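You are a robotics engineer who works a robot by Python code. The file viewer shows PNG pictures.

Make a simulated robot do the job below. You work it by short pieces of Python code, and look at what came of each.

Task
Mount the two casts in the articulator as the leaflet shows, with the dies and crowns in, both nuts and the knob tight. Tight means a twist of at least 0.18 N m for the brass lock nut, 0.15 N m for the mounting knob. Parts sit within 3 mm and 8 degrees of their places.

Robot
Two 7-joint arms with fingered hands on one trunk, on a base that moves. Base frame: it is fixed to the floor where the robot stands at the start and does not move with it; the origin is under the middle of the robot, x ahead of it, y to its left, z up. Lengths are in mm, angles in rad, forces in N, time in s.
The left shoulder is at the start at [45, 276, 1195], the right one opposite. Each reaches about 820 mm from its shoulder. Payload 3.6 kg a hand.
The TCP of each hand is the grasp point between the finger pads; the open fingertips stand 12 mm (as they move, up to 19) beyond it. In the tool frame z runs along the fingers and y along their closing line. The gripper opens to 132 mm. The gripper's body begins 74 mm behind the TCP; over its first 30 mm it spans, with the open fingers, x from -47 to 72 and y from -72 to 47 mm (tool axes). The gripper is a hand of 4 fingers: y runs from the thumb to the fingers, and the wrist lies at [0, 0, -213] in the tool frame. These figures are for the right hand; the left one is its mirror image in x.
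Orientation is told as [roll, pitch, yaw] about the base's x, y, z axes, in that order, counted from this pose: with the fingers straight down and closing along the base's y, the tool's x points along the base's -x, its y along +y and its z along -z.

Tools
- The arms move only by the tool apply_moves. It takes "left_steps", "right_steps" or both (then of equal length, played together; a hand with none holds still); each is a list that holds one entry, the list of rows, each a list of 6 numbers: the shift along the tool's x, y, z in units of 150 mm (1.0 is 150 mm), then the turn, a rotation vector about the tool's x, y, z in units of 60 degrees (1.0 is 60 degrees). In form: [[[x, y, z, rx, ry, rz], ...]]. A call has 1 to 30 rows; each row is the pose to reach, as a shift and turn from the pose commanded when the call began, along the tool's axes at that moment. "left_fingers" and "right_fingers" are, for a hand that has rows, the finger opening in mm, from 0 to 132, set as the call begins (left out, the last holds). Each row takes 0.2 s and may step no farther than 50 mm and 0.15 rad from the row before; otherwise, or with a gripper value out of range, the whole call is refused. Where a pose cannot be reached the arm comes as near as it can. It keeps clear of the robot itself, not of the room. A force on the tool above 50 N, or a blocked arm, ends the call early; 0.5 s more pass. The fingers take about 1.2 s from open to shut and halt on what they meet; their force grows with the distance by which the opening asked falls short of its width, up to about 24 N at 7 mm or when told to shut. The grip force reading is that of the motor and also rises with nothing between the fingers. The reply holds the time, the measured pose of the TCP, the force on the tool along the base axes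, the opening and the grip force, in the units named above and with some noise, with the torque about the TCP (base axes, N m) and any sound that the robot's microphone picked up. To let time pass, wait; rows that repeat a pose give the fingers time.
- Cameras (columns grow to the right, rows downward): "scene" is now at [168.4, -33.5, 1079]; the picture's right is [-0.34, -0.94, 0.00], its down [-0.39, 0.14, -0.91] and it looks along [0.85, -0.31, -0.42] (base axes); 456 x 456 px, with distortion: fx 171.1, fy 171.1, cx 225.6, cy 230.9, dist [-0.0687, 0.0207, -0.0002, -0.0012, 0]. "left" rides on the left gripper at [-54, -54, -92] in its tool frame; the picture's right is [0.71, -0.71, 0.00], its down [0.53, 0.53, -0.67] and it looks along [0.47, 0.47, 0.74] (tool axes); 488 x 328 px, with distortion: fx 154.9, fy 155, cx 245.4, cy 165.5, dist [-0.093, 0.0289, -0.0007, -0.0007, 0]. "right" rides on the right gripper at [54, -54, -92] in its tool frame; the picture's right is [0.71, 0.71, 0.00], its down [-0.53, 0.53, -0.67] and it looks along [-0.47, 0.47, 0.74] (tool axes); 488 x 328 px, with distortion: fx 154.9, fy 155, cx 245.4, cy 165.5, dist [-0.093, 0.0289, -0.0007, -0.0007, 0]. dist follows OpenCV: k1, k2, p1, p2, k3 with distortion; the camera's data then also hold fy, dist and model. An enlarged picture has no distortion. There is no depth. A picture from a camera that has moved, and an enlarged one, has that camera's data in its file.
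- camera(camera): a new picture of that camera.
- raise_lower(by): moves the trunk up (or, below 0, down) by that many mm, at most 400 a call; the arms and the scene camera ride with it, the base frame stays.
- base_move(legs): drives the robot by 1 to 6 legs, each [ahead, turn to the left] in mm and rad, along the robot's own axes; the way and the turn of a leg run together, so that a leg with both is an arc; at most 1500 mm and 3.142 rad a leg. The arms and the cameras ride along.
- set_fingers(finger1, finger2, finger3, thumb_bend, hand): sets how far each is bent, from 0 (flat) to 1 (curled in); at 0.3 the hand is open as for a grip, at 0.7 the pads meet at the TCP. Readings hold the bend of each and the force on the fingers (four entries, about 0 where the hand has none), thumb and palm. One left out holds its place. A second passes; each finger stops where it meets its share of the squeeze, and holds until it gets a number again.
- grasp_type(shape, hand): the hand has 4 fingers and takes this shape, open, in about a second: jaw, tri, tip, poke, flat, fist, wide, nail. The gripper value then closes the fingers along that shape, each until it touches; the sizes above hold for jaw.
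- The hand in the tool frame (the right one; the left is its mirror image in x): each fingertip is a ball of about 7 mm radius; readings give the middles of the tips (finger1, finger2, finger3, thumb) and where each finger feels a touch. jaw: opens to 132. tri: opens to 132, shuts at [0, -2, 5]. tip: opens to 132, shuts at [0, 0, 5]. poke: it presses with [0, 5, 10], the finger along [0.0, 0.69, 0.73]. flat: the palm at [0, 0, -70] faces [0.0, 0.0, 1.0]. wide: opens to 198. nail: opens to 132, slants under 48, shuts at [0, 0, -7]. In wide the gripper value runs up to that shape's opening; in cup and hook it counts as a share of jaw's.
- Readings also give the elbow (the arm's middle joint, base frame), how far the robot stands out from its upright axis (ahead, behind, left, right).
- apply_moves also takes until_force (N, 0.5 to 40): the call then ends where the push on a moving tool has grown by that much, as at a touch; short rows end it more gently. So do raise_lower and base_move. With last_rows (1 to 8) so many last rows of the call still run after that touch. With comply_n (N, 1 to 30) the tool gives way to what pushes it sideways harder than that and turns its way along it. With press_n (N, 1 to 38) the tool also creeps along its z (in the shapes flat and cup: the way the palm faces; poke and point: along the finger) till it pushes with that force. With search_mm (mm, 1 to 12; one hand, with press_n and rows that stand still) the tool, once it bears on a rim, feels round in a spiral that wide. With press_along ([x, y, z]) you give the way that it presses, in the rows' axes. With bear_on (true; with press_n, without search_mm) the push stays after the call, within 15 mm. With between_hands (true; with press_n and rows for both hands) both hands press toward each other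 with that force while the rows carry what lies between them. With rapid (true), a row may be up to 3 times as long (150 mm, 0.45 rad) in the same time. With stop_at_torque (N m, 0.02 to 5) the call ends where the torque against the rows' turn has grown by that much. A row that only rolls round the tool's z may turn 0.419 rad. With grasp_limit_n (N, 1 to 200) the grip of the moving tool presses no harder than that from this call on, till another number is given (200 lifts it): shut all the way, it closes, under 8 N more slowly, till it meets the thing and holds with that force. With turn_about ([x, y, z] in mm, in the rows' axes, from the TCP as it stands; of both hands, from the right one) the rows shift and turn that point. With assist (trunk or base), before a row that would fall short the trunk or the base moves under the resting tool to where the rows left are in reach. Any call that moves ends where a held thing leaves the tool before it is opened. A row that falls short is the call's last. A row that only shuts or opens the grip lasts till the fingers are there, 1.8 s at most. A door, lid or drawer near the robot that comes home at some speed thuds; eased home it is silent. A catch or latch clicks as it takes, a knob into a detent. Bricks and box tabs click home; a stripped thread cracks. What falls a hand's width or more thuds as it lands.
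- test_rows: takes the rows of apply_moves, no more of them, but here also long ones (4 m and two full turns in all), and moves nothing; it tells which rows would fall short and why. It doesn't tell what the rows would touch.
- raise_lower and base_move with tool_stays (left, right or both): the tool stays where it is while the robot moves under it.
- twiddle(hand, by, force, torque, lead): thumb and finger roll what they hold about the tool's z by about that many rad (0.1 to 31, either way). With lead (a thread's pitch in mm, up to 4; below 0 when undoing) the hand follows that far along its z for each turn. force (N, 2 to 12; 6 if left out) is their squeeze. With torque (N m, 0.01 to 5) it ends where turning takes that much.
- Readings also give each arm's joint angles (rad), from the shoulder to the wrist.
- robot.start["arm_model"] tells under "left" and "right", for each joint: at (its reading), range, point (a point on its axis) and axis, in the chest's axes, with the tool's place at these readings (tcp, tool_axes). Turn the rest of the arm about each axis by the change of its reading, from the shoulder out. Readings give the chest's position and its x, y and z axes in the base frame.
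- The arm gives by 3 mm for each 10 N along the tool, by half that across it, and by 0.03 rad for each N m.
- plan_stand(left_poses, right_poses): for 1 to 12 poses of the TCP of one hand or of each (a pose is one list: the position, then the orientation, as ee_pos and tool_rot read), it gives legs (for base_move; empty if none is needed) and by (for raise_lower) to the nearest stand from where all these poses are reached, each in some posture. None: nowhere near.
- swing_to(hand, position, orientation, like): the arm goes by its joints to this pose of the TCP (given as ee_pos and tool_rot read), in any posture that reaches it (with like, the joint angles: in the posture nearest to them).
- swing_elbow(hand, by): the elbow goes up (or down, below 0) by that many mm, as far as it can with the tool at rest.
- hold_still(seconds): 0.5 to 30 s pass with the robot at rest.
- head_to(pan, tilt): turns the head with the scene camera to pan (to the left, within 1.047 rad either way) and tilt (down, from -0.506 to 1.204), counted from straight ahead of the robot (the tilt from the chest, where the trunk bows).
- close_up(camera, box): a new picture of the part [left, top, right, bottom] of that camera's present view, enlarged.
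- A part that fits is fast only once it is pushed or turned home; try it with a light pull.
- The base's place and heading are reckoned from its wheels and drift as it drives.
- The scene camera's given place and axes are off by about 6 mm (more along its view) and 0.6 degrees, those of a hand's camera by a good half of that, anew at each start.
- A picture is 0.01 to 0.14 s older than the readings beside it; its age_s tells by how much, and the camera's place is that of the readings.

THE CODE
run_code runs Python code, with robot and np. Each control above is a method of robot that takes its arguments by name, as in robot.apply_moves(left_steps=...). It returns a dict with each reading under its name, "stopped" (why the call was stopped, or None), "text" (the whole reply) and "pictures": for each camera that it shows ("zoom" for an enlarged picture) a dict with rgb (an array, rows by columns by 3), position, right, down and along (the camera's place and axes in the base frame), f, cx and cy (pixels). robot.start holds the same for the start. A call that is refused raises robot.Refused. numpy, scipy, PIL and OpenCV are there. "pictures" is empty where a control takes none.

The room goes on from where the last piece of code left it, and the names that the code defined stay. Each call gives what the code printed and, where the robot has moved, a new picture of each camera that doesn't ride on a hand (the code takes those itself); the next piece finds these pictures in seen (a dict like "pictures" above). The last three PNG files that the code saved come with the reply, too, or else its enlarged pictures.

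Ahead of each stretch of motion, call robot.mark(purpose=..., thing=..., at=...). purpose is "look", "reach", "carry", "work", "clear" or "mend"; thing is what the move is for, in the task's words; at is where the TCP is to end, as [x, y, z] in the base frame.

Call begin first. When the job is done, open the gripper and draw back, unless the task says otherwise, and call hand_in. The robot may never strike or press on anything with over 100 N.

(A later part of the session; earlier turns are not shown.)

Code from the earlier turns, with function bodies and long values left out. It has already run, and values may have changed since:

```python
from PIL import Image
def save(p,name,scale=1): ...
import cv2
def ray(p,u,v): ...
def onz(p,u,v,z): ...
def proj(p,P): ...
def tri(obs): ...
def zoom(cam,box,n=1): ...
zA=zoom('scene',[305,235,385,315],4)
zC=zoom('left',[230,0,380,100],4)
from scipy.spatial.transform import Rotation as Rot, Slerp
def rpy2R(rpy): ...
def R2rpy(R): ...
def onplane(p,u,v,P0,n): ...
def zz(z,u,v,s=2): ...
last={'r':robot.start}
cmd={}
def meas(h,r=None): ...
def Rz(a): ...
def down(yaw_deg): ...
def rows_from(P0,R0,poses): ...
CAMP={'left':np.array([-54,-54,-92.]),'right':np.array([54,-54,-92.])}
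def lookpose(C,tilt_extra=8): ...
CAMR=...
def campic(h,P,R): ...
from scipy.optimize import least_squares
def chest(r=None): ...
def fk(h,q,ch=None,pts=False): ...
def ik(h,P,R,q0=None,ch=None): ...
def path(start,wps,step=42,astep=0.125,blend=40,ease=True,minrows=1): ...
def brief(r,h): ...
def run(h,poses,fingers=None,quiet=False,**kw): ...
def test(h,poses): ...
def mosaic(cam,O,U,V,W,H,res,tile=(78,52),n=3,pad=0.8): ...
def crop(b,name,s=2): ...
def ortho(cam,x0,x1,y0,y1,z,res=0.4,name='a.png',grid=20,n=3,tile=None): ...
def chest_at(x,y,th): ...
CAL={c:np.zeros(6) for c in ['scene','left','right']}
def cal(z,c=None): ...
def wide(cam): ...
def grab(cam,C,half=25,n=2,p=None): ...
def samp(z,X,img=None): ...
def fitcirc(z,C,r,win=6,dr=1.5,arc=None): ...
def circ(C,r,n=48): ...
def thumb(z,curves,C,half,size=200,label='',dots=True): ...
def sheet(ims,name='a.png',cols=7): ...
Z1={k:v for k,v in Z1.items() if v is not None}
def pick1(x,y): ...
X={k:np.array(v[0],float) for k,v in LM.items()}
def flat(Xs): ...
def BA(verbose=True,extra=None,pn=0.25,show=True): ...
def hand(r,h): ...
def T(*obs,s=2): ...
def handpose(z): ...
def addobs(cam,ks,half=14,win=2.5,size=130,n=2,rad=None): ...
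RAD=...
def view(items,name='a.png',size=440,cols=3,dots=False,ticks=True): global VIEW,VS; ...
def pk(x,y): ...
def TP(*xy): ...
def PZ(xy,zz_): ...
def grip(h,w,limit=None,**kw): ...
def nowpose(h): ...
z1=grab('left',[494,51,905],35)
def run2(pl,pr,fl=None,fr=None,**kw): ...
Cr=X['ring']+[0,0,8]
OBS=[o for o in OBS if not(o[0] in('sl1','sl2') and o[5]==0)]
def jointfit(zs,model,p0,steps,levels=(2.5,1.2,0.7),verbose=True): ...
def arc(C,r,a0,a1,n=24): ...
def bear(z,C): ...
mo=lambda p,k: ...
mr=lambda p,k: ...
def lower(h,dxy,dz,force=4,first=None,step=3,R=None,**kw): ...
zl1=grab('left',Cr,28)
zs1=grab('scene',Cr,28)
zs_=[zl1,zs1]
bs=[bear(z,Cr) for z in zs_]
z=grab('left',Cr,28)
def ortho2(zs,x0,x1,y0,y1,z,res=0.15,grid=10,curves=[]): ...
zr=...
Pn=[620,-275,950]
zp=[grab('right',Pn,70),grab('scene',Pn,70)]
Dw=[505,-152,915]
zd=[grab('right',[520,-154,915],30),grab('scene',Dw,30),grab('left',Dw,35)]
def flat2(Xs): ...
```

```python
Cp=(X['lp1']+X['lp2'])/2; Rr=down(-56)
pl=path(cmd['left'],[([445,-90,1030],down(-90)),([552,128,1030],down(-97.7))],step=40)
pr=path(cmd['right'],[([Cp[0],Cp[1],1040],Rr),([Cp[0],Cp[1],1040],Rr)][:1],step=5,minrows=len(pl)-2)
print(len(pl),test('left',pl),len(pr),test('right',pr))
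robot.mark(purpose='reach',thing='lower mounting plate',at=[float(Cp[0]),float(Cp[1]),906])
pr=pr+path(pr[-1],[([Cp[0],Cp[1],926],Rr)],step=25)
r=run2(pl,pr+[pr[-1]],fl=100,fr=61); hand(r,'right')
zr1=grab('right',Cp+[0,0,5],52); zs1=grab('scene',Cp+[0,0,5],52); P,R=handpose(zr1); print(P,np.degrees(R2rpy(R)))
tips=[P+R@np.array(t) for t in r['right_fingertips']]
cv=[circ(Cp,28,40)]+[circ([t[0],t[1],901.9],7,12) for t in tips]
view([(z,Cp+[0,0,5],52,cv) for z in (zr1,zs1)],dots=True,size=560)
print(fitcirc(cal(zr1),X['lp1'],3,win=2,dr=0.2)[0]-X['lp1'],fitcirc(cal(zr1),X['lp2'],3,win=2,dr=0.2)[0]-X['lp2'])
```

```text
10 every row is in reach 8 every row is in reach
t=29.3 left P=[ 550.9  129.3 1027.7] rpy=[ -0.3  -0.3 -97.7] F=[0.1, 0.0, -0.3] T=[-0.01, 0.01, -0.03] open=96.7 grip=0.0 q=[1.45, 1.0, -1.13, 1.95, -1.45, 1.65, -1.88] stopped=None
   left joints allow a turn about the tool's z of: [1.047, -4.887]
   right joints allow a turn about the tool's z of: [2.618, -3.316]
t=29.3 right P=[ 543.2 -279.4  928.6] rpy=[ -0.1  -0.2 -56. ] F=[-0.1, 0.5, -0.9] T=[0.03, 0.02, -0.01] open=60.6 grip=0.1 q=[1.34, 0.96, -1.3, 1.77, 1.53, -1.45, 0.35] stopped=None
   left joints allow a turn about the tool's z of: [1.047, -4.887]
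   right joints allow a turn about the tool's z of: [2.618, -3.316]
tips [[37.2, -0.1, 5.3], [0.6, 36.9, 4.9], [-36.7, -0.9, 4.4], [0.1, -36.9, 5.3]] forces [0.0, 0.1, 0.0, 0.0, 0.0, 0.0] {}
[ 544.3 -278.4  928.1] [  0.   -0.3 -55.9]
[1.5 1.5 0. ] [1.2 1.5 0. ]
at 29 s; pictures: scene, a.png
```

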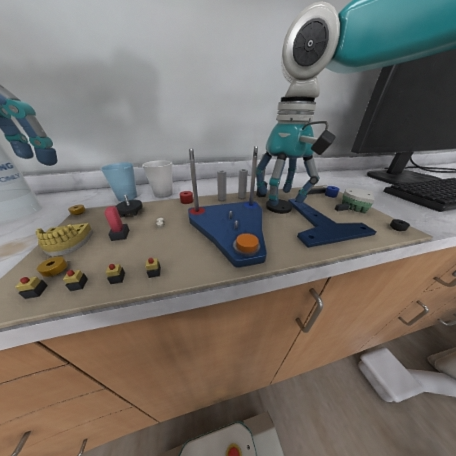

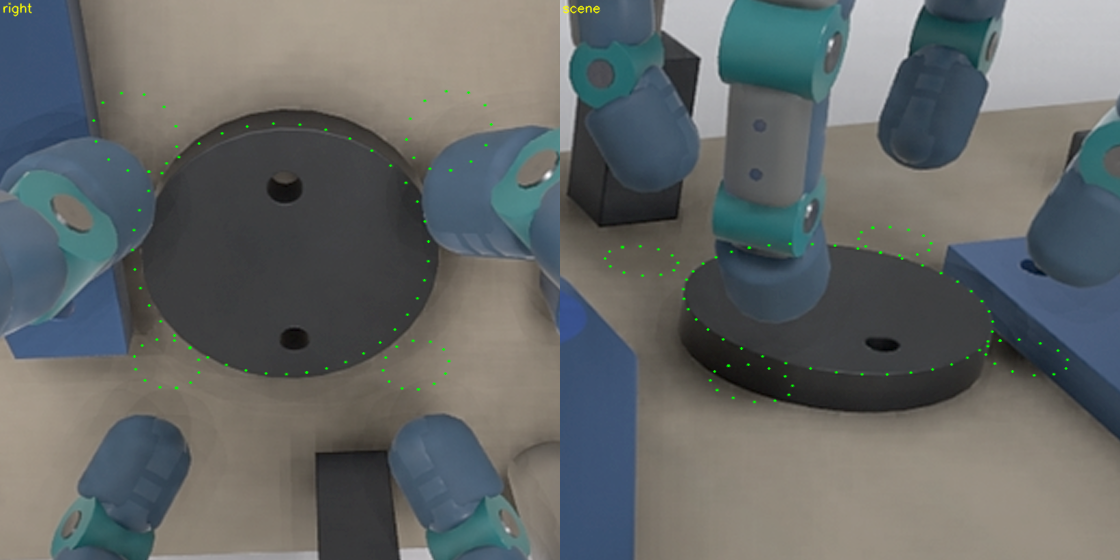

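```python
FIX={}
def pkey(z): return (z['cam'],tuple(np.round(z['position'],1)),tuple(np.round(z['along'],4)))
_cal=cal
def cal(z,c=None):
    return _cal(z,(CAL[z['cam']]+FIX.get(pkey(z),0)) if c is None else c)
def resect(obs,sp=1.0,sr=0.9,verbose=True):
    "obs: (picture, 3D point, u, v) of one standing pose"
    def f(d):
        r=[d/np.array([sp]*3+[sr]*3)]
        for z,Q,u,v in obs:
            zc=_cal(z,CAL[z['cam']]+d); r.append((proj(zc,Q)[0]-[u,v])*np.linalg.norm(Q-zc['position'])/zc['f']/0.2)
        return np.concatenate(r)
    s=least_squares(f,np.zeros(6),loss='soft_l1',f_scale=2); FIX[pkey(obs[0][0])]=s.x
    if verbose: print('resect',obs[0][0]['cam'],s.x,'res mm',(np.linalg.norm(s.fun[6:].reshape(-1,2),axis=1)*0.2).round(2).tolist())
def truehand(z):
    o=dict(_cal(z,FIX.get(pkey(z),np.zeros(6)))); return handpose(o)
import re
def run(h,poses,fingers=None,quiet=False,**kw):
    r=None
    for i in range(0,len(poses),30):
        ch=poses[i:i+30]; a={h+'_steps':[rows_from(*cmd[h],ch)]}; start=cmd[h]
        if fingers is not None and i==0: a[h+'_fingers']=float(fingers)
        r=robot.apply_moves(**a,**kw); last['r']=r
        Pm=(meas(h,r)[0]+nowpose(h)[0])/2 if (r['stopped'] or 'press_n' in kw or 'comply_n' in kw) else None
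        if 'comply_n' in kw or 'search_mm' in kw: cmd[h]=(Pm,meas(h,r)[1] if 'comply_n' in kw else ch[-1][1])
        elif 'press_n' in kw:
            Pe,Re=ch[-1]; ax=Re[:,2]; cmd[h]=(np.array(Pe,float)+ax*((Pm-Pe)@ax),Re)
        elif r['stopped']:
            m=re.search(r'row (\d+)',r['stopped']); k=int(m.group(1))-1 if m else len(ch)-1
            Pa,Ra=ch[k-1] if k>0 else start; Pb,Rb=ch[k]; Pa=np.array(Pa,float); d=np.array(Pb)-Pa
            if np.linalg.norm(d)>0.3 and Rot.from_matrix(Ra.T@Rb).magnitude()<0.01: cmd[h]=(Pa+d*((Pm-Pa)@d)/(d@d),Rb)
            else: cmd[h]=(Pm,meas(h,r)[1])
        else: cmd[h]=(np.array(ch[-1][0],float),ch[-1][1])
        if r['stopped']: break
    if not quiet or r['stopped']: brief(r,h)
    return r
def brief(r,h):
    P,R=meas(h,r)
    s=f"t={r['time_s']} {h} P={P} cmd={cmd[h][0]} rpy={np.degrees(R2rpy(R))} F={r[h+'_wrist_force']} mF={r.get(h+'_mean force')} T={r[h+'_torque']} open={r[h+'_opening']} grip={r[h+'_finger_force']} q7={r[h+'_joint angles'][6]}"
    known=('time_s','left_','right_','trunk travel','robot x','stands out','chest ','head pan','left joints allow','right joints allow')
    print(s,*[l[:220] for l in r['text'].split('\n') if not l.startswith(known)],sep='\n   ')
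def line(h,to,step=3,R=None):
    P,R0=cmd[h]; to=np.array(to,float); n=max(1,int(np.ceil(np.linalg.norm(to-P)/step)))
    return [(P+(to-P)*(i+1)/n,R0 if R is None else R) for i in range(n)]
r=run('right',line('right',[Cp[0],Cp[1],903],step=4),until_force=2); hand(r,'right')
```

```text
t=31.3 right P=[ 543.5 -279.7  906.2] cmd=[ 544.  -280.4  906.3] rpy=[  0.   -0.2 -56. ] F=[-0.2, -0.3, 2.3] mF=None T=[0.06, 0.02, 0.01] open=60.8 grip=0.0 q7=0.353
   stopped in row 6 (right hand): the force on the tool changed by as much as was asked; the commanded pose now lies on the row's line, as far along as the tool got
tips [[37.2, -0.1, 5.3], [0.6, 36.9, 4.9], [-36.7, -0.9, 4.4], [0.1, -36.9, 5.3]] forces [1.7, 0.6, 0.1, 0.1, 0.5, 0.0] {'right_touch': [[37.8, -0.2, 13.1], [1.3, 36.8, 13.3], None, [-4.2, -42.9, 6.4]]}
at 31 s; pictures: scene
```

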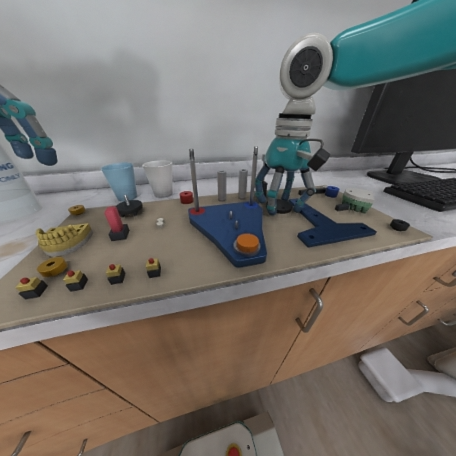

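```python
r=grip('right',0,10)
def fitholes(z,ks,guess,rad,win=3):
    return [fitcirc(cal(z),g,rad,win=win,dr=0.2)[0] for g in guess]
zr1=grab('right',Cp,36); zs1=grab('scene',Cp,36)
hs=fitholes(zr1,0,[X['lp1'],X['lp2']],3); print(hs,fitcirc(cal(zs1),Cp,28,win=4,dr=0.2))
P,R=handpose(zr1); hin=[R.T@(q-P) for q in hs]; print(P,hin)
view([(z,Cp,36,[circ(q,3,12) for q in hs]) for z in (zr1,zs1)],dots=True,size=450)
```

```text
t=32.6 right P=[ 543.9 -280.2  905.8] cmd=[ 544.  -280.4  906.3] rpy=[  0.   -0.2 -56. ] F=[0.1, 0.9, 1.6] mF=[-0.38, 0.63, 2.46] T=[0.01, 0.01, 0.0] open=50.8 grip=10.1 q7=0.353
tips [[33.0, 0.0, 4.2], [-0.1, 32.1, 4.5], [-30.7, 0.2, 5.2], [-0.8, -31.6, 4.8]] forces [8.8, 9.2, 8.8, 0.0, 8.6, 0.0] {'right_touch': [[28.5, -0.6, 4.7], [0.9, 27.9, 6.2], [-27.6, 1.9, 4.9], [-1.3, -28.1, 4.5]]}
[array([ 564.3, -281.4,  901.9]), array([ 529.8, -277.2,  901.9])] (array([ 544.9, -280.3,  901.9]), np.float64(28.119865556493313), np.float64(0.7525861263275146))
[ 544.8 -279.4  906.1] [array([-12.5,  15. ,   4.3]), array([ 10.2, -11.3,   4.1])]
at 33 s; pictures: scene, a.png
```

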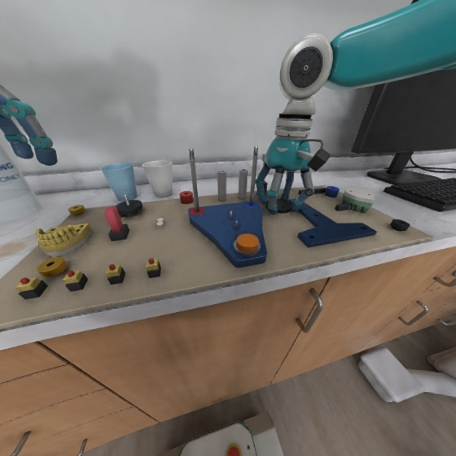

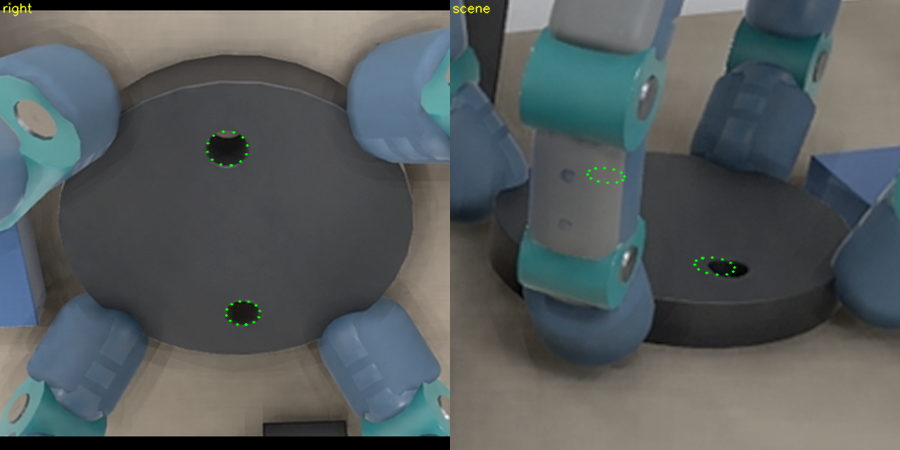

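```python
def toolpic(z):
    o=dict(z); o['position']=CAMP[z['cam']].copy(); o['right'],o['down'],o['along']=CAMR[z['cam']]; o['tool']=True; return o
def BA(verbose=True,extra=None,pn=0.8,show=True):
    names=sorted({o[0] for o in OBS}); cams=['scene','left','right']; pics={}
    pi=np.array([pics.setdefault(pkey(o[1]),len(pics)) for o in OBS]); tl=np.array([0.0 if o[1].get('tool') else 1.0 for o in OBS])
    ps=np.array([0.4 if k[0]=='scene' else pn for k in pics])
    ci=np.array([cams.index(o[1]['cam']) for o in OBS]); li=np.array([names.index(o[0]) for o in OBS]); ep=np.array([o[5]==0 for o in OBS])
    z0=[cal(o[1],np.zeros(6)) for o in OBS]; A=np.array([np.array([z['right'],z['down'],z['along']]).T for z in z0]); Pp=np.array([z['position'] for z in z0])
    ff=np.array([z['f'] for z in z0]); tgt=np.array([[o[2]-o[1]['cx'],o[3]-o[1]['cy']] for o in OBS]); sg=np.array([o[4] for o in OBS]); nl=len(names)
    def f(x):
        Cc=x[:18].reshape(3,6); d=x[18:21]; Xs=x[21:21+3*nl].reshape(-1,3); Pn=x[21+3*nl:].reshape(-1,6)
        P=Xs[li].copy(); P[ep]=P[ep]@Rz(d[2]/500).T+np.r_[d[:2],0]
        c=Cc[ci]+Pn[pi]*tl[:,None]; q=np.einsum('nji,nj->ni',A,P-Pp)-c[:,:3]; q=Rot.from_rotvec(-c[:,3:]/300).apply(q)
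        r=[((q[:,:2]/q[:,2:]*ff[:,None]-tgt)/sg[:,None]).ravel(),Cc[0]/np.array([4,4,7,2.5,2.5,2.5]),Cc[1]/np.array([2.2,2.2,4,1.4,1.4,1.4]),Cc[2]/np.array([2.2,2.2,4,1.4,1.4,1.4]),d/6,(Pn/ps[:,None]).ravel()]
        Xd=dict(zip(names,Xs))
        for e in EXTRA: r.append(np.atleast_1d(e(Xd)))
        return np.concatenate(r)
    x=np.concatenate([CAL[c] for c in cams]+[np.zeros(3)]+[X[k] for k in names]+[np.zeros(6*len(pics))]); no=2*len(OBS)
    for it in range(8):
        r=f(x); J=np.stack([(f(x+1e-4*e)-r)/1e-4 for e in np.eye(len(x))],1); w=np.ones(len(r))
        if it>1: w[:no]=np.repeat(1/np.sqrt(1+(np.linalg.norm(r[:no].reshape(-1,2),axis=1)/2)**2),2)
        Hs=(J*w[:,None]).T@(J*w[:,None])+1e-4*np.eye(len(x)); x=x-np.linalg.solve(Hs,J.T@(w*w*r))
    r=f(x); e=np.linalg.norm(r[:no].reshape(-1,2),axis=1); sd=np.sqrt(np.diag(np.linalg.inv(Hs)))
    CAL.update({c:x[6*i:6*i+6].copy() for i,c in enumerate(cams)}); X.update({k:x[21+3*i:24+3*i].copy() for i,k in enumerate(names)})
    Pn=x[21+3*nl:].reshape(-1,6); FIX.clear(); FIX.update({k:Pn[i].copy() for k,i in pics.items()})
    if verbose:
        for i,c in enumerate(cams): print(c,CAL[c],'+-',sd[6*i:6*i+6])
        print('median',np.median(e).round(2),'pic noise',Pn.std(0),'bad',[(OBS[i][0],OBS[i][1]['cam'],OBS[i][5],float(e[i].round(1))) for i in np.where(e>2.5)[0]])
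        if show: print({k:X[k].round(1).tolist() for k in names})
zt=toolpic(zr1)
for k,q,hi in zip(['t_lp1','t_lp2'],hs,hin): X[k]=hi.copy(); OBS.append((k,zt,*proj(cal(zr1),q)[0],0.8,1))
zt=toolpic(zl1); 
EXTRA=[flat2,
 lambda D:np.r_[((D['t_lp1']+D['t_lp2'])/2-[0.5,0,4.7])/[0.4,0.4,0.6],(D['t_lp1'][2]-D['t_lp2'][2])/0.3,(np.linalg.norm(D['t_lp1']-D['t_lp2'])-np.linalg.norm(D['lp1']-D['lp2']))/0.1],
 lambda D:np.r_[(np.linalg.norm(D['dwR']-D['dwF'])-np.linalg.norm(D['lp1']-D['lp2']))/0.1,(D['lp1'][2]-901.6)/0.8]]
# orange in the left hand
Co_,_,_=fitcirc(cal(z1,CAL['left']),[496.8,51.5,908.5],15,win=3,dr=0.3); zt=toolpic(z1)
X['t_or']=np.array([0,1,1.]); OBS.append(('t_or',zt,*proj(cal(z1,CAL['left']),Co_)[0],1.0,1))
EXTRA.append(lambda D:np.r_[(D['t_or'][:2]-[0.1,1.0])/0.5,(D['t_or'][2]-(910.3-D['orange'][2]))/0.8])
BA()
```

```text
scene [ 0.6  0.5 -3.   0.3 -1.2 -1. ] +- [0.8 0.8 0.8 0.6 0.6 0.5]
left [ 1.7 -0.9 -2.3 -0.5  0.7  0.1] +- [0.5 0.7 0.9 0.8 0.7 0.7]
right [-0.3 -3.2 -3.6  0.6 -0.6  0.5] +- [0.5 0.5 0.9 0.6 0.6 0.6]
median 0.31 pic noise [0.3 0.2 0.1 0.3 0.1 0.1] bad [('orange', 'scene', 1, 3.5), ('nutN', 'left', 1, 2.6), ('sl1', 'right', 1, 3.4), ('postB', 'right', 1, 4.1), ('d1', 'scene', 0, 2.7)]
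{'armA': [423.7, -255.9, 900.9], 'armB': [408.9, -365.3, 900.9], 'armC': [476.0, -318.7, 900.9], 'bluecol': [552.9, -453.9, 913.2], 'bluemark': [550.8, -213.9, 907.5], 'd1': [463.0, 115.6, 916.9], 'd2': [457.4, 71.2, 916.9], 'd3': [451.2, 26.5, 917.0], 'd4': [445.2, -18.0, 916.9], 'dwF': [481.1, -148.7, 921.4], 'dwR': [514.9, -153.3, 921.3], 'knob': [388.8, -439.7, 906.9], 'lp1': [559.5, -282.7, 901.1], 'lp2': [525.6, -278.0, 901.1], 'nutF': [678.3, 130.0, 907.1], 'nutN': [495.0, 108.2, 907.1], 'orange': [492.7, 50.3, 907.0], 'pintop': [612.7, -277.9, 991.0], 'postB': [550.8, -213.9, 1018.1], 'postR': [565.5, -104.6, 1018.1], 'redcol': [647.5, -98.9, 913.2], 'redmark': [565.5, -104.6, 907.4], 'ring': [432.8, -142.5, 912.1], 'sl1': [622.6, -176.9, 960.7], 'sl2': [619.2, -228.2, 960.6], 'stud': [637.6, 21.6, 932.6], 't_lp1': [-10.8, 13.1, 4.3], 't_lp2': [11.5, -12.8, 4.3], 't_or': [0.0, 1.3, 3.0], 'uc1': [498.2, -438.7, 927.1], 'uc2': [470.5, -458.5, 927.2]}
at 33 s; pictures: none, as the robot has not moved
```

```python
OBST={'postR':(565.5,-104.6,4,1018),'postB':(550.8,-213.9,4,1018),'pin':(612.7,-277.9,8,991),'pinholder':(613,-278,13,928),'sl1':(622.6,-176.9,10,961),'sl2':(619.2,-228.2,10,961),'key':(553,33,11,945),'redcol':(647.5,-98.9,15,913),'bluecol':(552.9,-453.9,15,913),'orange':(432.8,-142.5,15,921),'stud':(637.6,21.6,3,933)}
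def handpts(h,rt,shape='jaw'):
    sx=1 if h=='right' else -1; pts=[]
    def cap(a,b,r,n=5): pts.extend([(*(np.array(a)+(np.array(b)-np.array(a))*t),r) for t in np.linspace(0,1,n)])
    for d in [(1,0),(0,1),(-1,0),(0,-1)]:
        d=np.array(d,float)
        if shape in('tip','nail') and d[0]!=0: J=[(32,-74),(66,-47),(86,-26),(96,-12)]
        else: J=[(32,-74),(np.interp(rt,[7,31,73],[43,52,64]),-37),(rt+np.interp(rt,[7,31,73],[15,13,2]),-9),(rt,5)]
        J=[np.r_[d*a,b] for a,b in J]
        for a,b,r in zip(J[:-1],J[1:],(10,9,7.5)): cap(a,b,r)
    cap((0,0,-110),(0,0,-213),45)
    for a in np.radians(np.arange(0,360,30)): pts.append((36*np.cos(a),36*np.sin(a),-86,15))
    cap((sx*30,-30,-104),(sx*58,-58,-100),8); pts.append((sx*58,-58,-99,22))
    return np.array(pts)
def clear(h,poses,rt,shape='jaw',skip=()):
    H=handpts(h,rt,shape); best={}; prev=cmd[h]
    for P,R in poses:
        for t in (0.33,0.66,1):
            Pm=prev[0]+(np.array(P)-prev[0])*t; Rm=prev[1]@Rot.from_rotvec(Rot.from_matrix(prev[1].T@R).as_rotvec()*t).as_matrix(); W=Pm+H[:,:3]@Rm.T
            for k,(x,y,r,zt_) in OBST.items():
                if k in skip: continue
                dr=np.hypot(W[:,0]-x,W[:,1]-y)-r; dz=W[:,2]-zt_; d=(np.where(dz>0,np.hypot(np.maximum(dr,0),dz),dr)-H[:,3]).min(); best[k]=min(best.get(k,1e9),d)
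        prev=(np.array(P,float),R)
    return {k:round(float(v),1) for k,v in sorted(best.items(),key=lambda kv:kv[1]) if v<25}
def yaw_for(vtool,bearing):
    v=down(0)@np.array(vtool); return (bearing-np.degrees(np.arctan2(v[1],v[0]))+180)%360-180
def bearing(v): return np.degrees(np.arctan2(v[1],v[0]))
Cd=(X['dwR']+X['dwF'])/2; AXd=bearing(X['dwR']-X['dwF']); yw=yaw_for(X['t_lp1']-X['t_lp2'],AXd); Rr=down(yw); offp=(X['t_lp1']+X['t_lp2'])/2
tg=Cd-Rr@offp; print(Cd,AXd,yw,tg)
pp=path(cmd['right'],[([544,-281,945],Rr),([462,-281,955],Rr),([462,-165,955],Rr),([tg[0],tg[1],955],Rr),([tg[0],tg[1],938],Rr)],step=30,blend=35)
c=clear('right',pp,32); print(len(pp),c,test('right',pp))
if min(c.values())>5:
    robot.mark(purpose='carry',thing='lower mounting plate',at=[float(tg[0]),float(tg[1]),920])
    r=run('right',pp+[pp[-1]]); hand(r,'right')
    zr1=grab('right',Cd,36); zs1=grab('scene',Cd,36); P,R=cmd['right']
    hw=[P+R@X[k] for k in('t_lp1','t_lp2')]
    cv=[circ(q,3,12) for q in hw]+[circ(X[k],1.5,8) for k in('dwR','dwF')]+[circ((hw[0]+hw[1])/2,28,40)]
    view([(z,Cd+[0,0,5],36,cv) for z in (zr1,zs1)],dots=True,size=520)
```

```text
[ 498.  -151.   921.3] -7.734706903219459 -57.0399789029521 [ 498.1 -151.4  925.6]
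12 {'pin': 10.6, 'postB': 13.0, 'postR': 15.8, 'pinholder': 16.3, 'sl2': 19.3, 'orange': 21.5} every row is in reach
t=35.4 right P=[ 497.  -149.8  937.9] cmd=[ 498.1 -151.4  938. ] rpy=[ -0.1  -0.3 -57. ] F=[0.6, 0.8, 0.0] mF=None T=[-0.01, 0.03, -0.02] open=50.8 grip=9.5 q7=0.759
tips [[33.0, 0.0, 4.2], [-0.1, 32.1, 4.5], [-30.7, 0.2, 5.2], [-0.8, -31.6, 4.8]] forces [8.4, 8.9, 8.7, 0.0, 8.8, 0.0] {'right_touch': [[29.1, -0.4, 4.5], [0.3, 28.5, 4.6], [-26.8, -0.2, 4.6], [0.5, -28.4, 4.3]]}
at 35 s; pictures: scene, a.png
```

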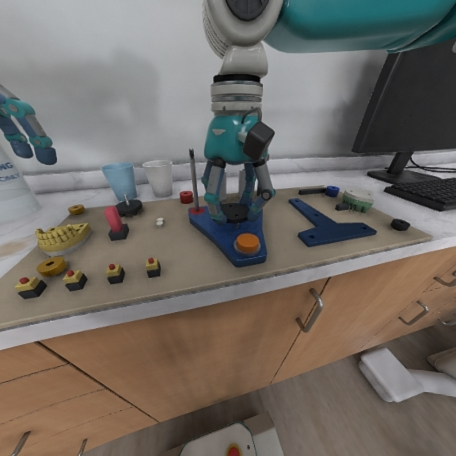

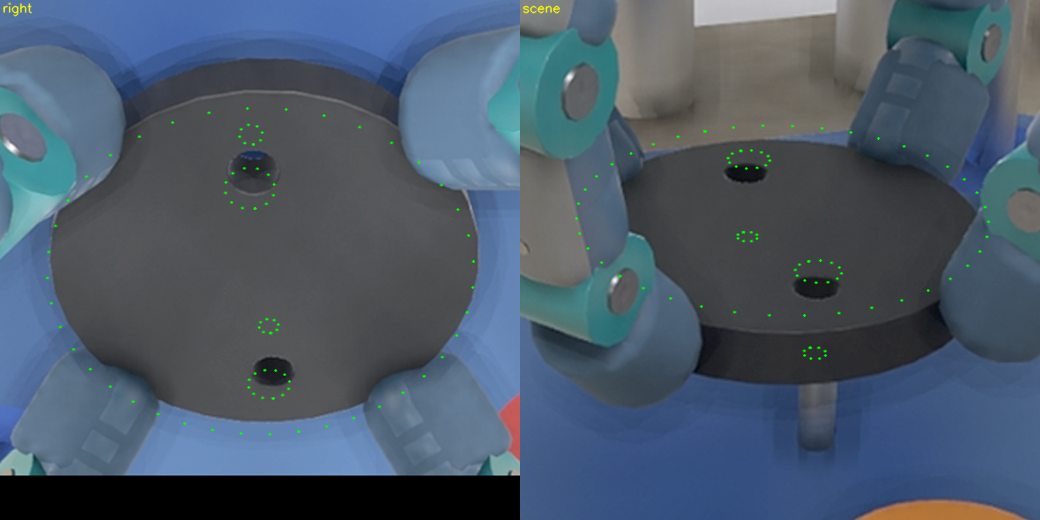

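```python
X['orP']=X['ring']+[0,-0.4,8.0]; RAD['orP']=15
def relock(cam,ks,minscore=0.9,keep=False,show=None):
    p=wide(cam); FIX.pop(pkey(p),None); ob=[]; ims=[]
    for k in ks:
        z=grab(cam,X[k],RAD[k]+7,2,p)
        if z is None: continue
        C,r,s=fitcirc(cal(z),X[k],RAD[k],win=3,dr=0.3); ok=s>minscore and abs(r-RAD[k])<0.6
        print('  ',cam,k,C-X[k],round(r,2),round(s,2),'' if ok else 'dropped'); uv=proj(cal(z),C)[0]
        if show is not None: show.append(thumb(cal(z),[circ(C,r,16)],C,r+6,size=150,label=cam+' '+k))
        if ok:
            ob.append((z,X[k],*uv))
            if keep: OBS.append((k,z,*uv,0.7*max(1,z['f']/np.linalg.norm(C-z['position'])/4),1))
    if ob: resect(ob)
ims=[]
relock('right',['redmark','bluemark','orP','armA','armC'],show=ims); relock('scene',['redmark','orP','armA','armC','nutN','redcol'],show=ims); sheet(ims,cols=11)
def tricirc(zs,guess,rad,win=4):
    ob=[(cal(z),*proj(cal(z),fitcirc(cal(z),guess,rad,win=win,dr=0.2)[0])[0]) for z in zs]; return tri(ob)
for q,k in zip(hw,('dwR','dwF')):
    Q,e=tricirc([zr1,zs1],q-[0,0,2],3); print(Q,e,Q-X[k])
zt=toolpic(zr1); print([fitcirc(cal(zt,CAL['right']),X[k],3,win=3,dr=0.2)[0]-X[k] for k in('t_lp1','t_lp2')], truehand(zr1)[0])
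```

```text
right redmark [-0.2  0.1  0. ] 14.51 1.06 
   right bluemark [-0.3 -1.2  0. ] 14.29 0.65 dropped
   right orP [-1.3 -0.1  0. ] 15.19 1.92 
   right armA [-0.6 -1.4  0. ] 4.84 1.57 
   right armC [-0.5 -1.9  0. ] 4.08 1.5 
resect right [0.2 0.6 1.3 0.7 0.3 0.7] res mm [0.04, 0.48, 0.63, 0.23]
   scene redmark [-0.8  0.   0. ] 14.46 1.37 
   scene orP [-0.3 -0.6  0. ] 15.1 1.57 
   scene armA [-0.2 -0.5  0. ] 4.64 1.49 
   scene armC [-0.4 -0.6  0. ] 4.0 1.6 
   scene nutN [-1.1 -0.1  0. ] 13.63 1.44 
   scene redcol [-0.7  0.1  0. ] 15.05 1.65 
resect scene [-0.6 -0.1  0.6  0.2  0.2  0.4] res mm [0.09, 0.25, 0.23, 0.2, 0.06, 0.05]
[ 514.5 -152.3  932.1] [0.0, 0.0] [-0.4  1.  10.8]
[ 480.7 -147.8  931.9] [0.1, 0.1] [-0.4  0.9 10.6]
[array([-0.1,  0.2,  0. ]), array([0. , 0.1, 0. ])] [ 497.8 -150.4  936. ]
at 35 s; pictures: a.png
```

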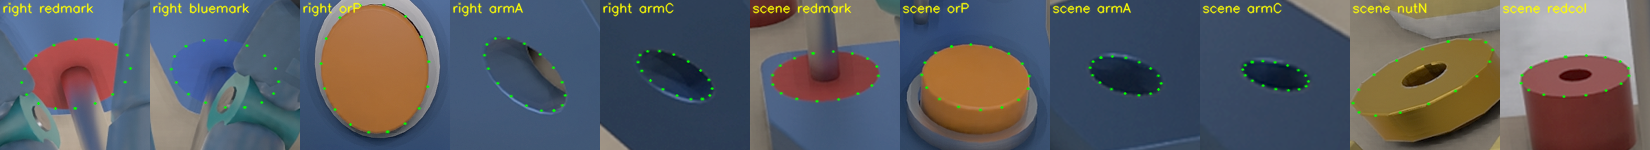

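```python
def lower(h,dxy,dz,force=4,first=1.5,step=3,R=None,**kw):
    Pc,R0=cmd[h]; R=R0 if R is None else R; d=np.r_[dxy,0]
    pp=[(Pc+d-[0,0,z],R) for z in np.linspace(first,dz,max(2,int(np.ceil((dz-first)/step))+1))]
    r=run(h,pp,until_force=force,**kw); print('went down',round(Pc[2]-cmd[h][0][2],1)); hand(r,h); return r
r=lower('right',[0.4,-0.8],20,force=5,first=1.0)
zr1=grab('right',Cd,36); zs1=grab('scene',Cd,36)
cv=[circ(np.r_[X[k][:2],915.4],3,12) for k in('dwR','dwF')]+[circ(np.r_[Cd[:2],915.4],28,40)]
view([(z,Cd-[0,0,5],36,cv) for z in (zr1,zs1)],dots=True,size=450)
```

```text
t=37.8 right P=[ 498.1 -151.5  919.6] cmd=[ 498.5 -152.2  919.6] rpy=[ -0.   -0.2 -57. ] F=[-0.2, -1.0, 3.5] mF=None T=[0.03, -0.02, 0.01] open=50.8 grip=10.3 q7=0.752
   stopped in row 8 (right hand): the force on the tool changed by as much as was asked; the commanded pose now lies on the row's line, as far along as the tool got
went down 18.4
tips [[33.0, 0.0, 4.2], [-0.1, 32.1, 4.5], [-30.7, 0.2, 5.2], [-0.8, -31.6, 4.8]] forces [9.6, 11.1, 9.5, 0.0, 9.1, 0.0] {'right_touch': [[28.8, -0.2, 6.4], [1.4, 27.8, 5.0], [-26.1, -0.3, 5.3], [0.2, -28.5, 4.6]]}
at 38 s; pictures: scene, a.png
```

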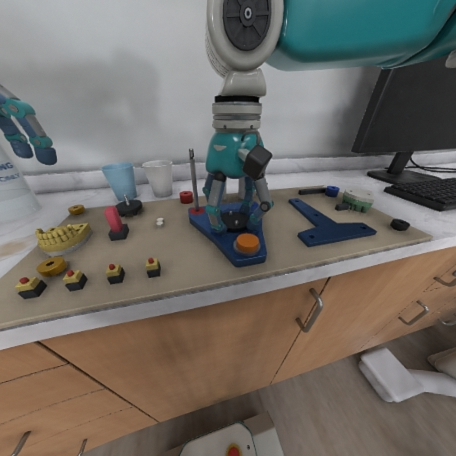

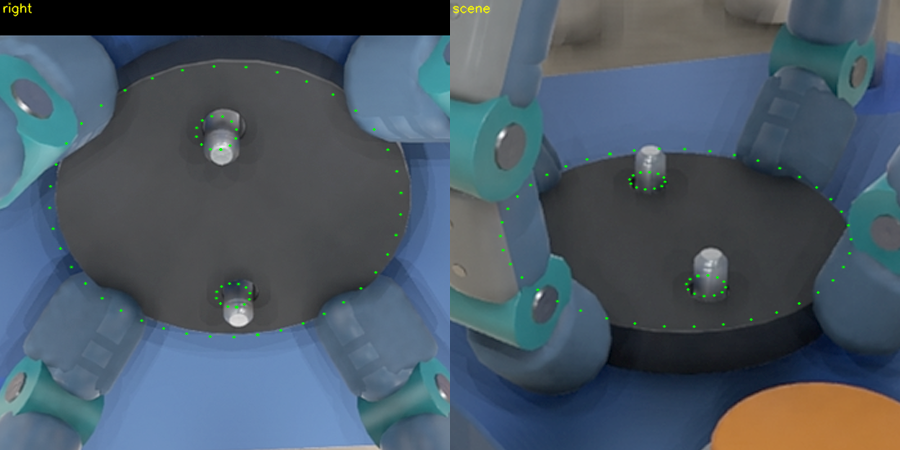

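```python
ims=[]; relock('left',['nutN','nutF','redcol'],keep=True,show=ims); relock('scene',['redmark','armA','armC','nutN','redcol','nutF'],show=ims)
Cc=[570,125,915]; zlc=grab('left',Cc,48,4); zsc=grab('scene',Cc,48,4)
view([(zlc,Cc,48),(zsc,Cc,48),(zC,Cc,48),(zA,Cc,48)],size=640,cols=2)
```

```text
left nutN [ 0.4 -0.8  0. ] 13.64 1.59 
   left nutF [-0.2 -0.9  0. ] 13.65 1.39 
   left redcol [ 0.  -0.4  0. ] 14.95 1.98 
resect left [ 0.6  0.3 -0.5 -0.3  0.2  0.1] res mm [0.01, 0.05, 0.01]
   scene redmark [-0.9  0.2  0. ] 14.45 1.37 
   scene armA [-0.2 -0.4  0. ] 4.65 1.5 
   scene armC [-0.4 -0.5  0. ] 4.02 1.6 
   scene nutN [-1.3 -0.1  0. ] 13.63 1.44 
   scene redcol [-0.7  0.1  0. ] 15.01 1.66 
   scene nutF [-1.   0.3  0. ] 13.96 1.4 
resect scene [-0.4 -0.5  0.6 -0.2  0.2  0.3] res mm [0.15, 0.27, 0.21, 0.09, 0.07, 0.13]
at 38 s; pictures: a.png
```

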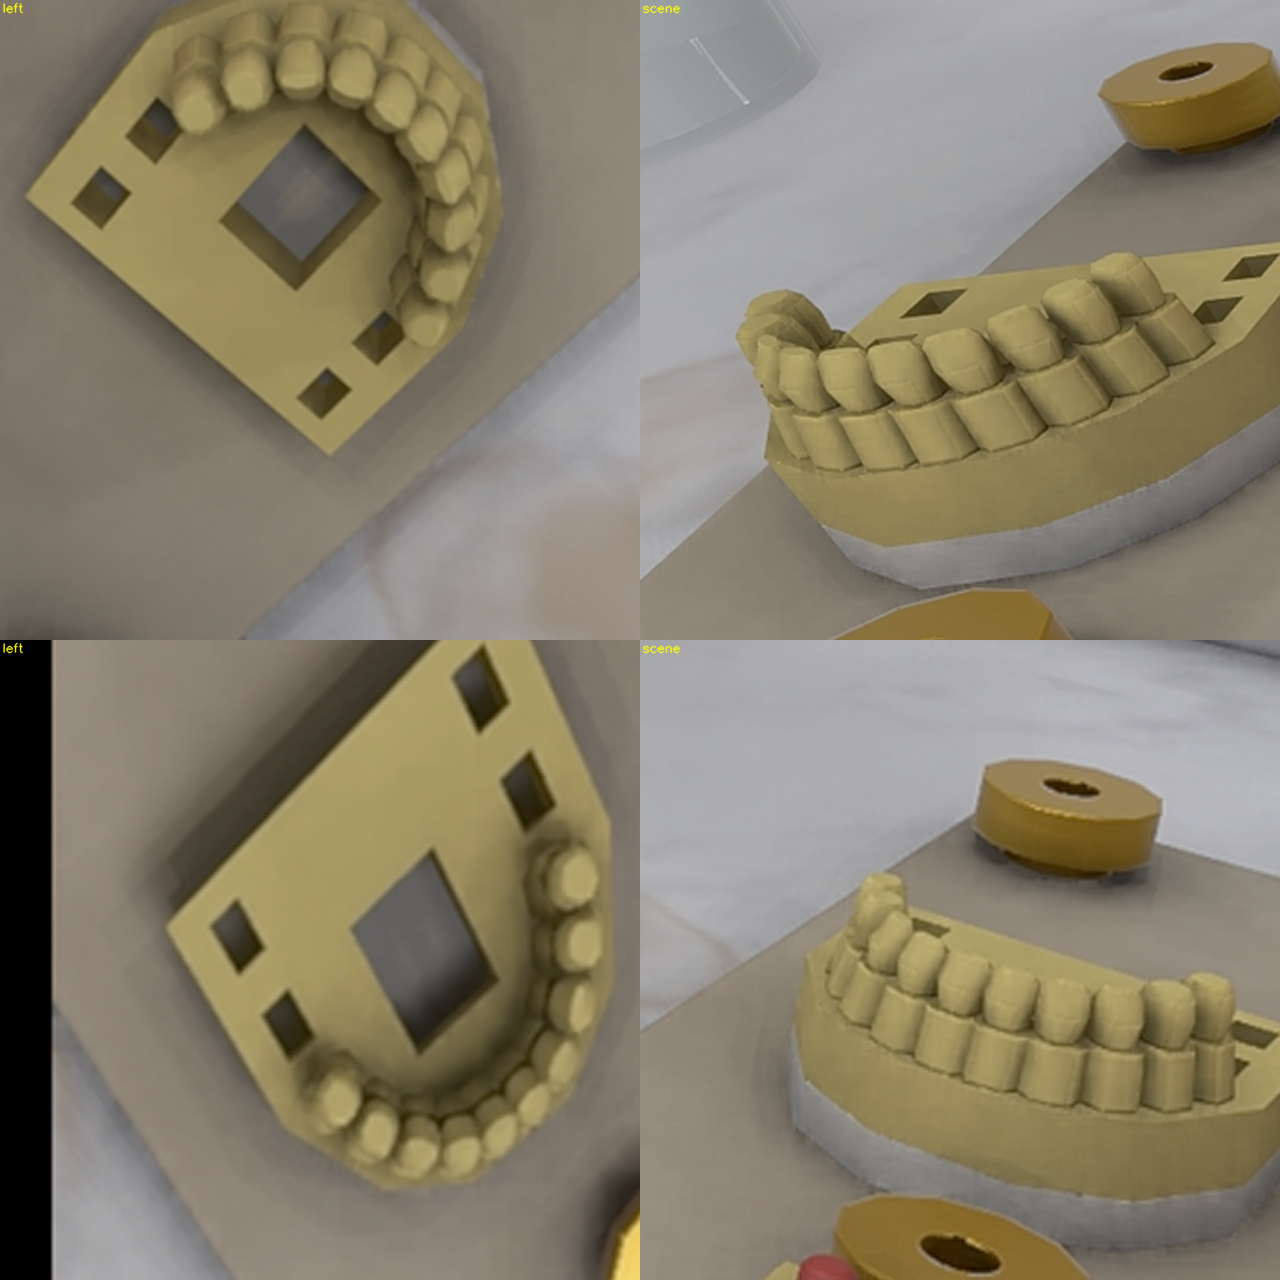

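```python
print(TP((102,197),(1252,266)),TP((325,392),(934,303)),TP((330,454),(913,283)))
print('teeth',TP((196,113),(1116,260)),TP((425,328),(776,297)),TP((398,104),(893,347)))
zc_=(TP((102,197),(1252,266))[0][2]+TP((325,392),(934,303))[0][2])/2
print('front bottom corners',PZ((923,588),893.2),PZ((1075,568),893.2),PZ((838,560),893.2))
zl2=grab('left',[555,115,910],48,4)
Image.fromarray(ortho2([zlc,zl2],515,605,80,175,zc_,res=0.1,grid=5)).save('a.png')
```

```text
(array([574.4,  90.2, 913.6]), [0.2, 0.2]) (array([579.8, 132.3, 913.7]), [0.1, 0.1]) (array([588.6, 138.7, 913.3]), [0.6, 0.6])
teeth (array([551.4,  94.2, 929.3]), [0.3, 0.3]) (array([556.4, 134.1, 929.6]), [0.4, 0.4]) (array([535. , 113.6, 929.8]), [0.6, 0.6])
front bottom corners [533.3 126.8 893.2] [530.4 108.5 893.2] [545.  140.7 893.2]
at 38 s; pictures: a.png
```

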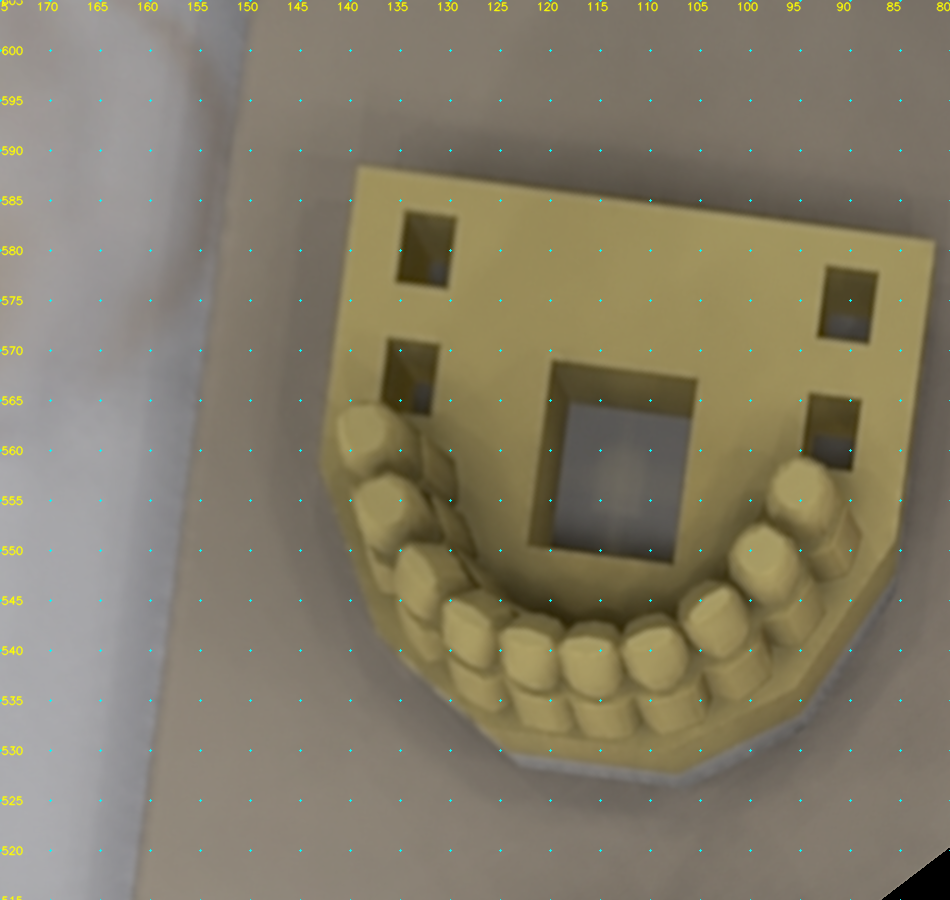

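```python
CAST0=np.array([558.85,113.7,913.6]); CA=-7.4
def cf(C,ang,a,b,z=0): return np.array(C,float)+Rz(np.radians(ang))@np.array([a,b,z],float)
CPTS={'RL':(18.4,21.2),'FL':(5.6,21.2),'RR':(18.4,-21.2),'FR':(5.6,-21.2)}
def rect(C,ang,a,b,la,lb,z=0,n=6):
    c=[(a-la/2,b-lb/2),(a+la/2,b-lb/2),(a+la/2,b+lb/2),(a-la/2,b+lb/2),(a-la/2,b-lb/2)]
    return np.array([cf(C,ang,*(np.array(c[i])+(np.array(c[i+1])-c[i])*t),z) for i in range(4) for t in np.linspace(0,1,n,endpoint=False)]+[cf(C,ang,*c[0],z)])
def castmodel(C,ang):
    return [rect(C,ang,*ab,7.2,5.3) for ab in CPTS.values()]+[rect(C,ang,0,0,18.6,14.6),np.array([cf(C,ang,a,b) for a,b in [(0,29.1),(10,29.1),(18,29.1),(26,29.1),(26,15),(26,0),(26,-15),(26,-29.1),(18,-29.1),(10,-29.1),(0,-29.1)]])]
pc=jointfit([zlc],lambda p,k:castmodel([p[0],p[1],913.6],p[2]),[*CAST0[:2],CA],[1,1,2]); CAST0[:2]=pc[:2]; CA=pc[2]
P=cmd['right'][0]; Rr=cmd['right'][1]
pr=[(P+[0,0,0.7],Rr),(P+[0,0,2],Rr),(P+[0,0,10],Rr)]; pr+=path(pr[-1],[([P[0],P[1],1050],Rr),([480,-335,1050],down(-7.7))],step=42,blend=30)
G=cf(CAST0,CA,-1,0); Rl=down(CA-90)
pl=path(cmd['left'],[([G[0],G[1],975],Rl),([G[0],G[1],948],Rl)],step=12)
print(len(pr),clear('right',pr,38),test('right',pr),len(pl),clear('left',pl+[([G[0],G[1],910],Rl)],40),test('left',pl))
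robot.mark(purpose='reach',thing='lower cast',at=[float(G[0]),float(G[1]),910])
r=run2(pl,pr,fl=66,fr=62); hand(r,'left')
ims=[]; relock('left',['nutN','nutF','redcol'],show=ims)
zlc=grab('left',CAST0,52); zsc=grab('scene',CAST0,52); P,R=truehand(zlc); print(P,np.degrees(R2rpy(R)))
pc=jointfit([zlc],lambda p,k:castmodel([p[0],p[1],913.6],p[2]),[*CAST0[:2],CA],[1,1,2])
cv=castmodel([pc[0],pc[1],913.6],pc[2])+[circ([*(P+R@np.array(t))[:2],905],7,12) for t in r['left_fingertips']]
view([(zlc,CAST0,52,cv),(zsc,CAST0,52,cv)],size=560,dots=True)
```

```text
fit [559.04, 113.74, -7.48] 1.237
15 {'postB': 14.2, 'postR': 14.3, 'orange': 20.9} every row is in reach 9 {'key': 6.0} every row is in reach
t=41.2 left P=[557.  116.2 946.9] cmd=[558.1 113.9 948. ] rpy=[ -0.2  -0.4 -97.6] F=[0.6, 0.4, 0.1] mF=None T=[-0.04, 0.01, 0.01] open=66.1 grip=0.1 q7=-1.88
t=41.2 right P=[ 479.4 -335.  1051.2] cmd=[ 480. -335. 1050.] rpy=[ 0.2  0.1 -7.4] F=[-0.2, 0.2, -0.6] mF=None T=[-0.02, -0.01, -0.01] open=61.2 grip=0.1 q7=-0.51
tips [[-40.4, 0.2, 4.4], [-0.2, 40.3, 4.9], [40.5, -0.8, 5.0], [-0.6, -40.2, 5.6]] forces [0.1, 0.0, 0.0, 0.0, 0.0, 0.1] {}
   left nutN [-1. -1.  0.] 13.65 1.63 
   left nutF [2.3 3.3 0. ] 13.22 0.86 dropped
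resect left [ 0.1  1.1  0.6 -0.4 -0.   0.1] res mm [0.03]
[556.6 116.4 945.6] [ -0.2  -0.2 -97.6]
fit [558.84, 116.94, -11.86] 0.259
at 41 s; pictures: scene, a.png
```

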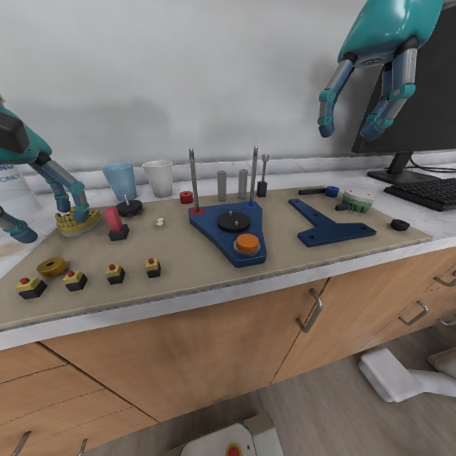

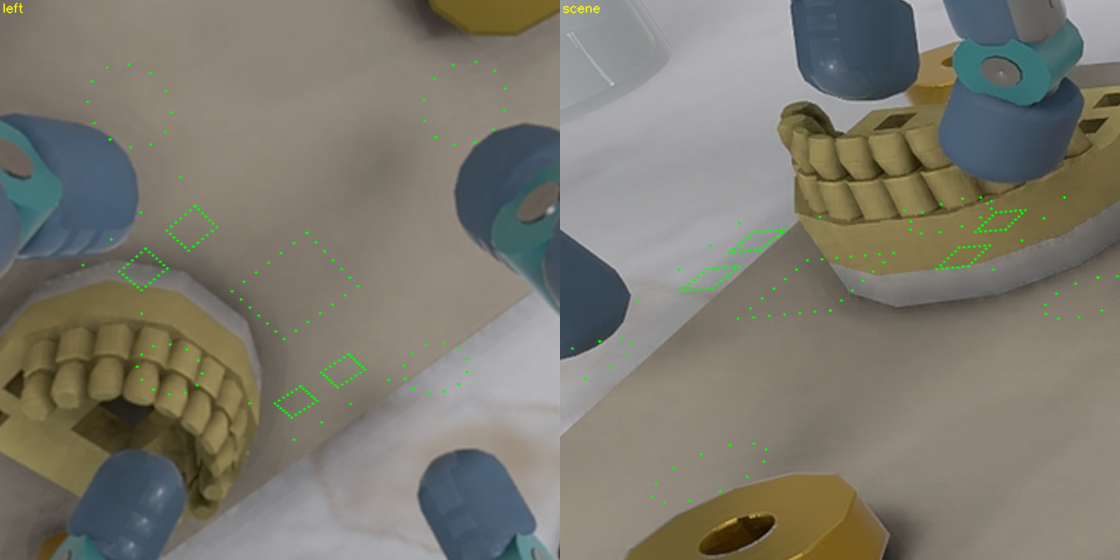

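```python
print(r['text'][-400:])
save(wide('left'),'left.png',2)
Cc=[605,110,913]; zlc=grab('left',Cc,55,3); zsc=grab('scene',Cc,55,3)
view([(zlc,Cc,55),(zsc,Cc,55)],size=640,cols=2)
z=zoom('scene',[0,150,456,330],2); save(z,'b.png',3)
```

```text
a turn about the tool's z of: [1.047, -4.887]
right joints allow a turn about the tool's z of: [3.491, -2.443]
trunk travel left (down, up): [-447.0, 228.0]
robot x, y, heading: [112.4, -4.2, -0.132]
stands out: [493.0, 250.0, 503.0, 580.0]
chest position: [117.5, -4.1, 1170.4]
chest axes: [[0.991, -0.1319, -0.0224], [0.1319, 0.9913, 0.0001], [0.0221, -0.003, 0.9998]]
head pan, tilt: [-0.25, 0.6]
at 41 s; pictures: left.png, a.png, b.png
```

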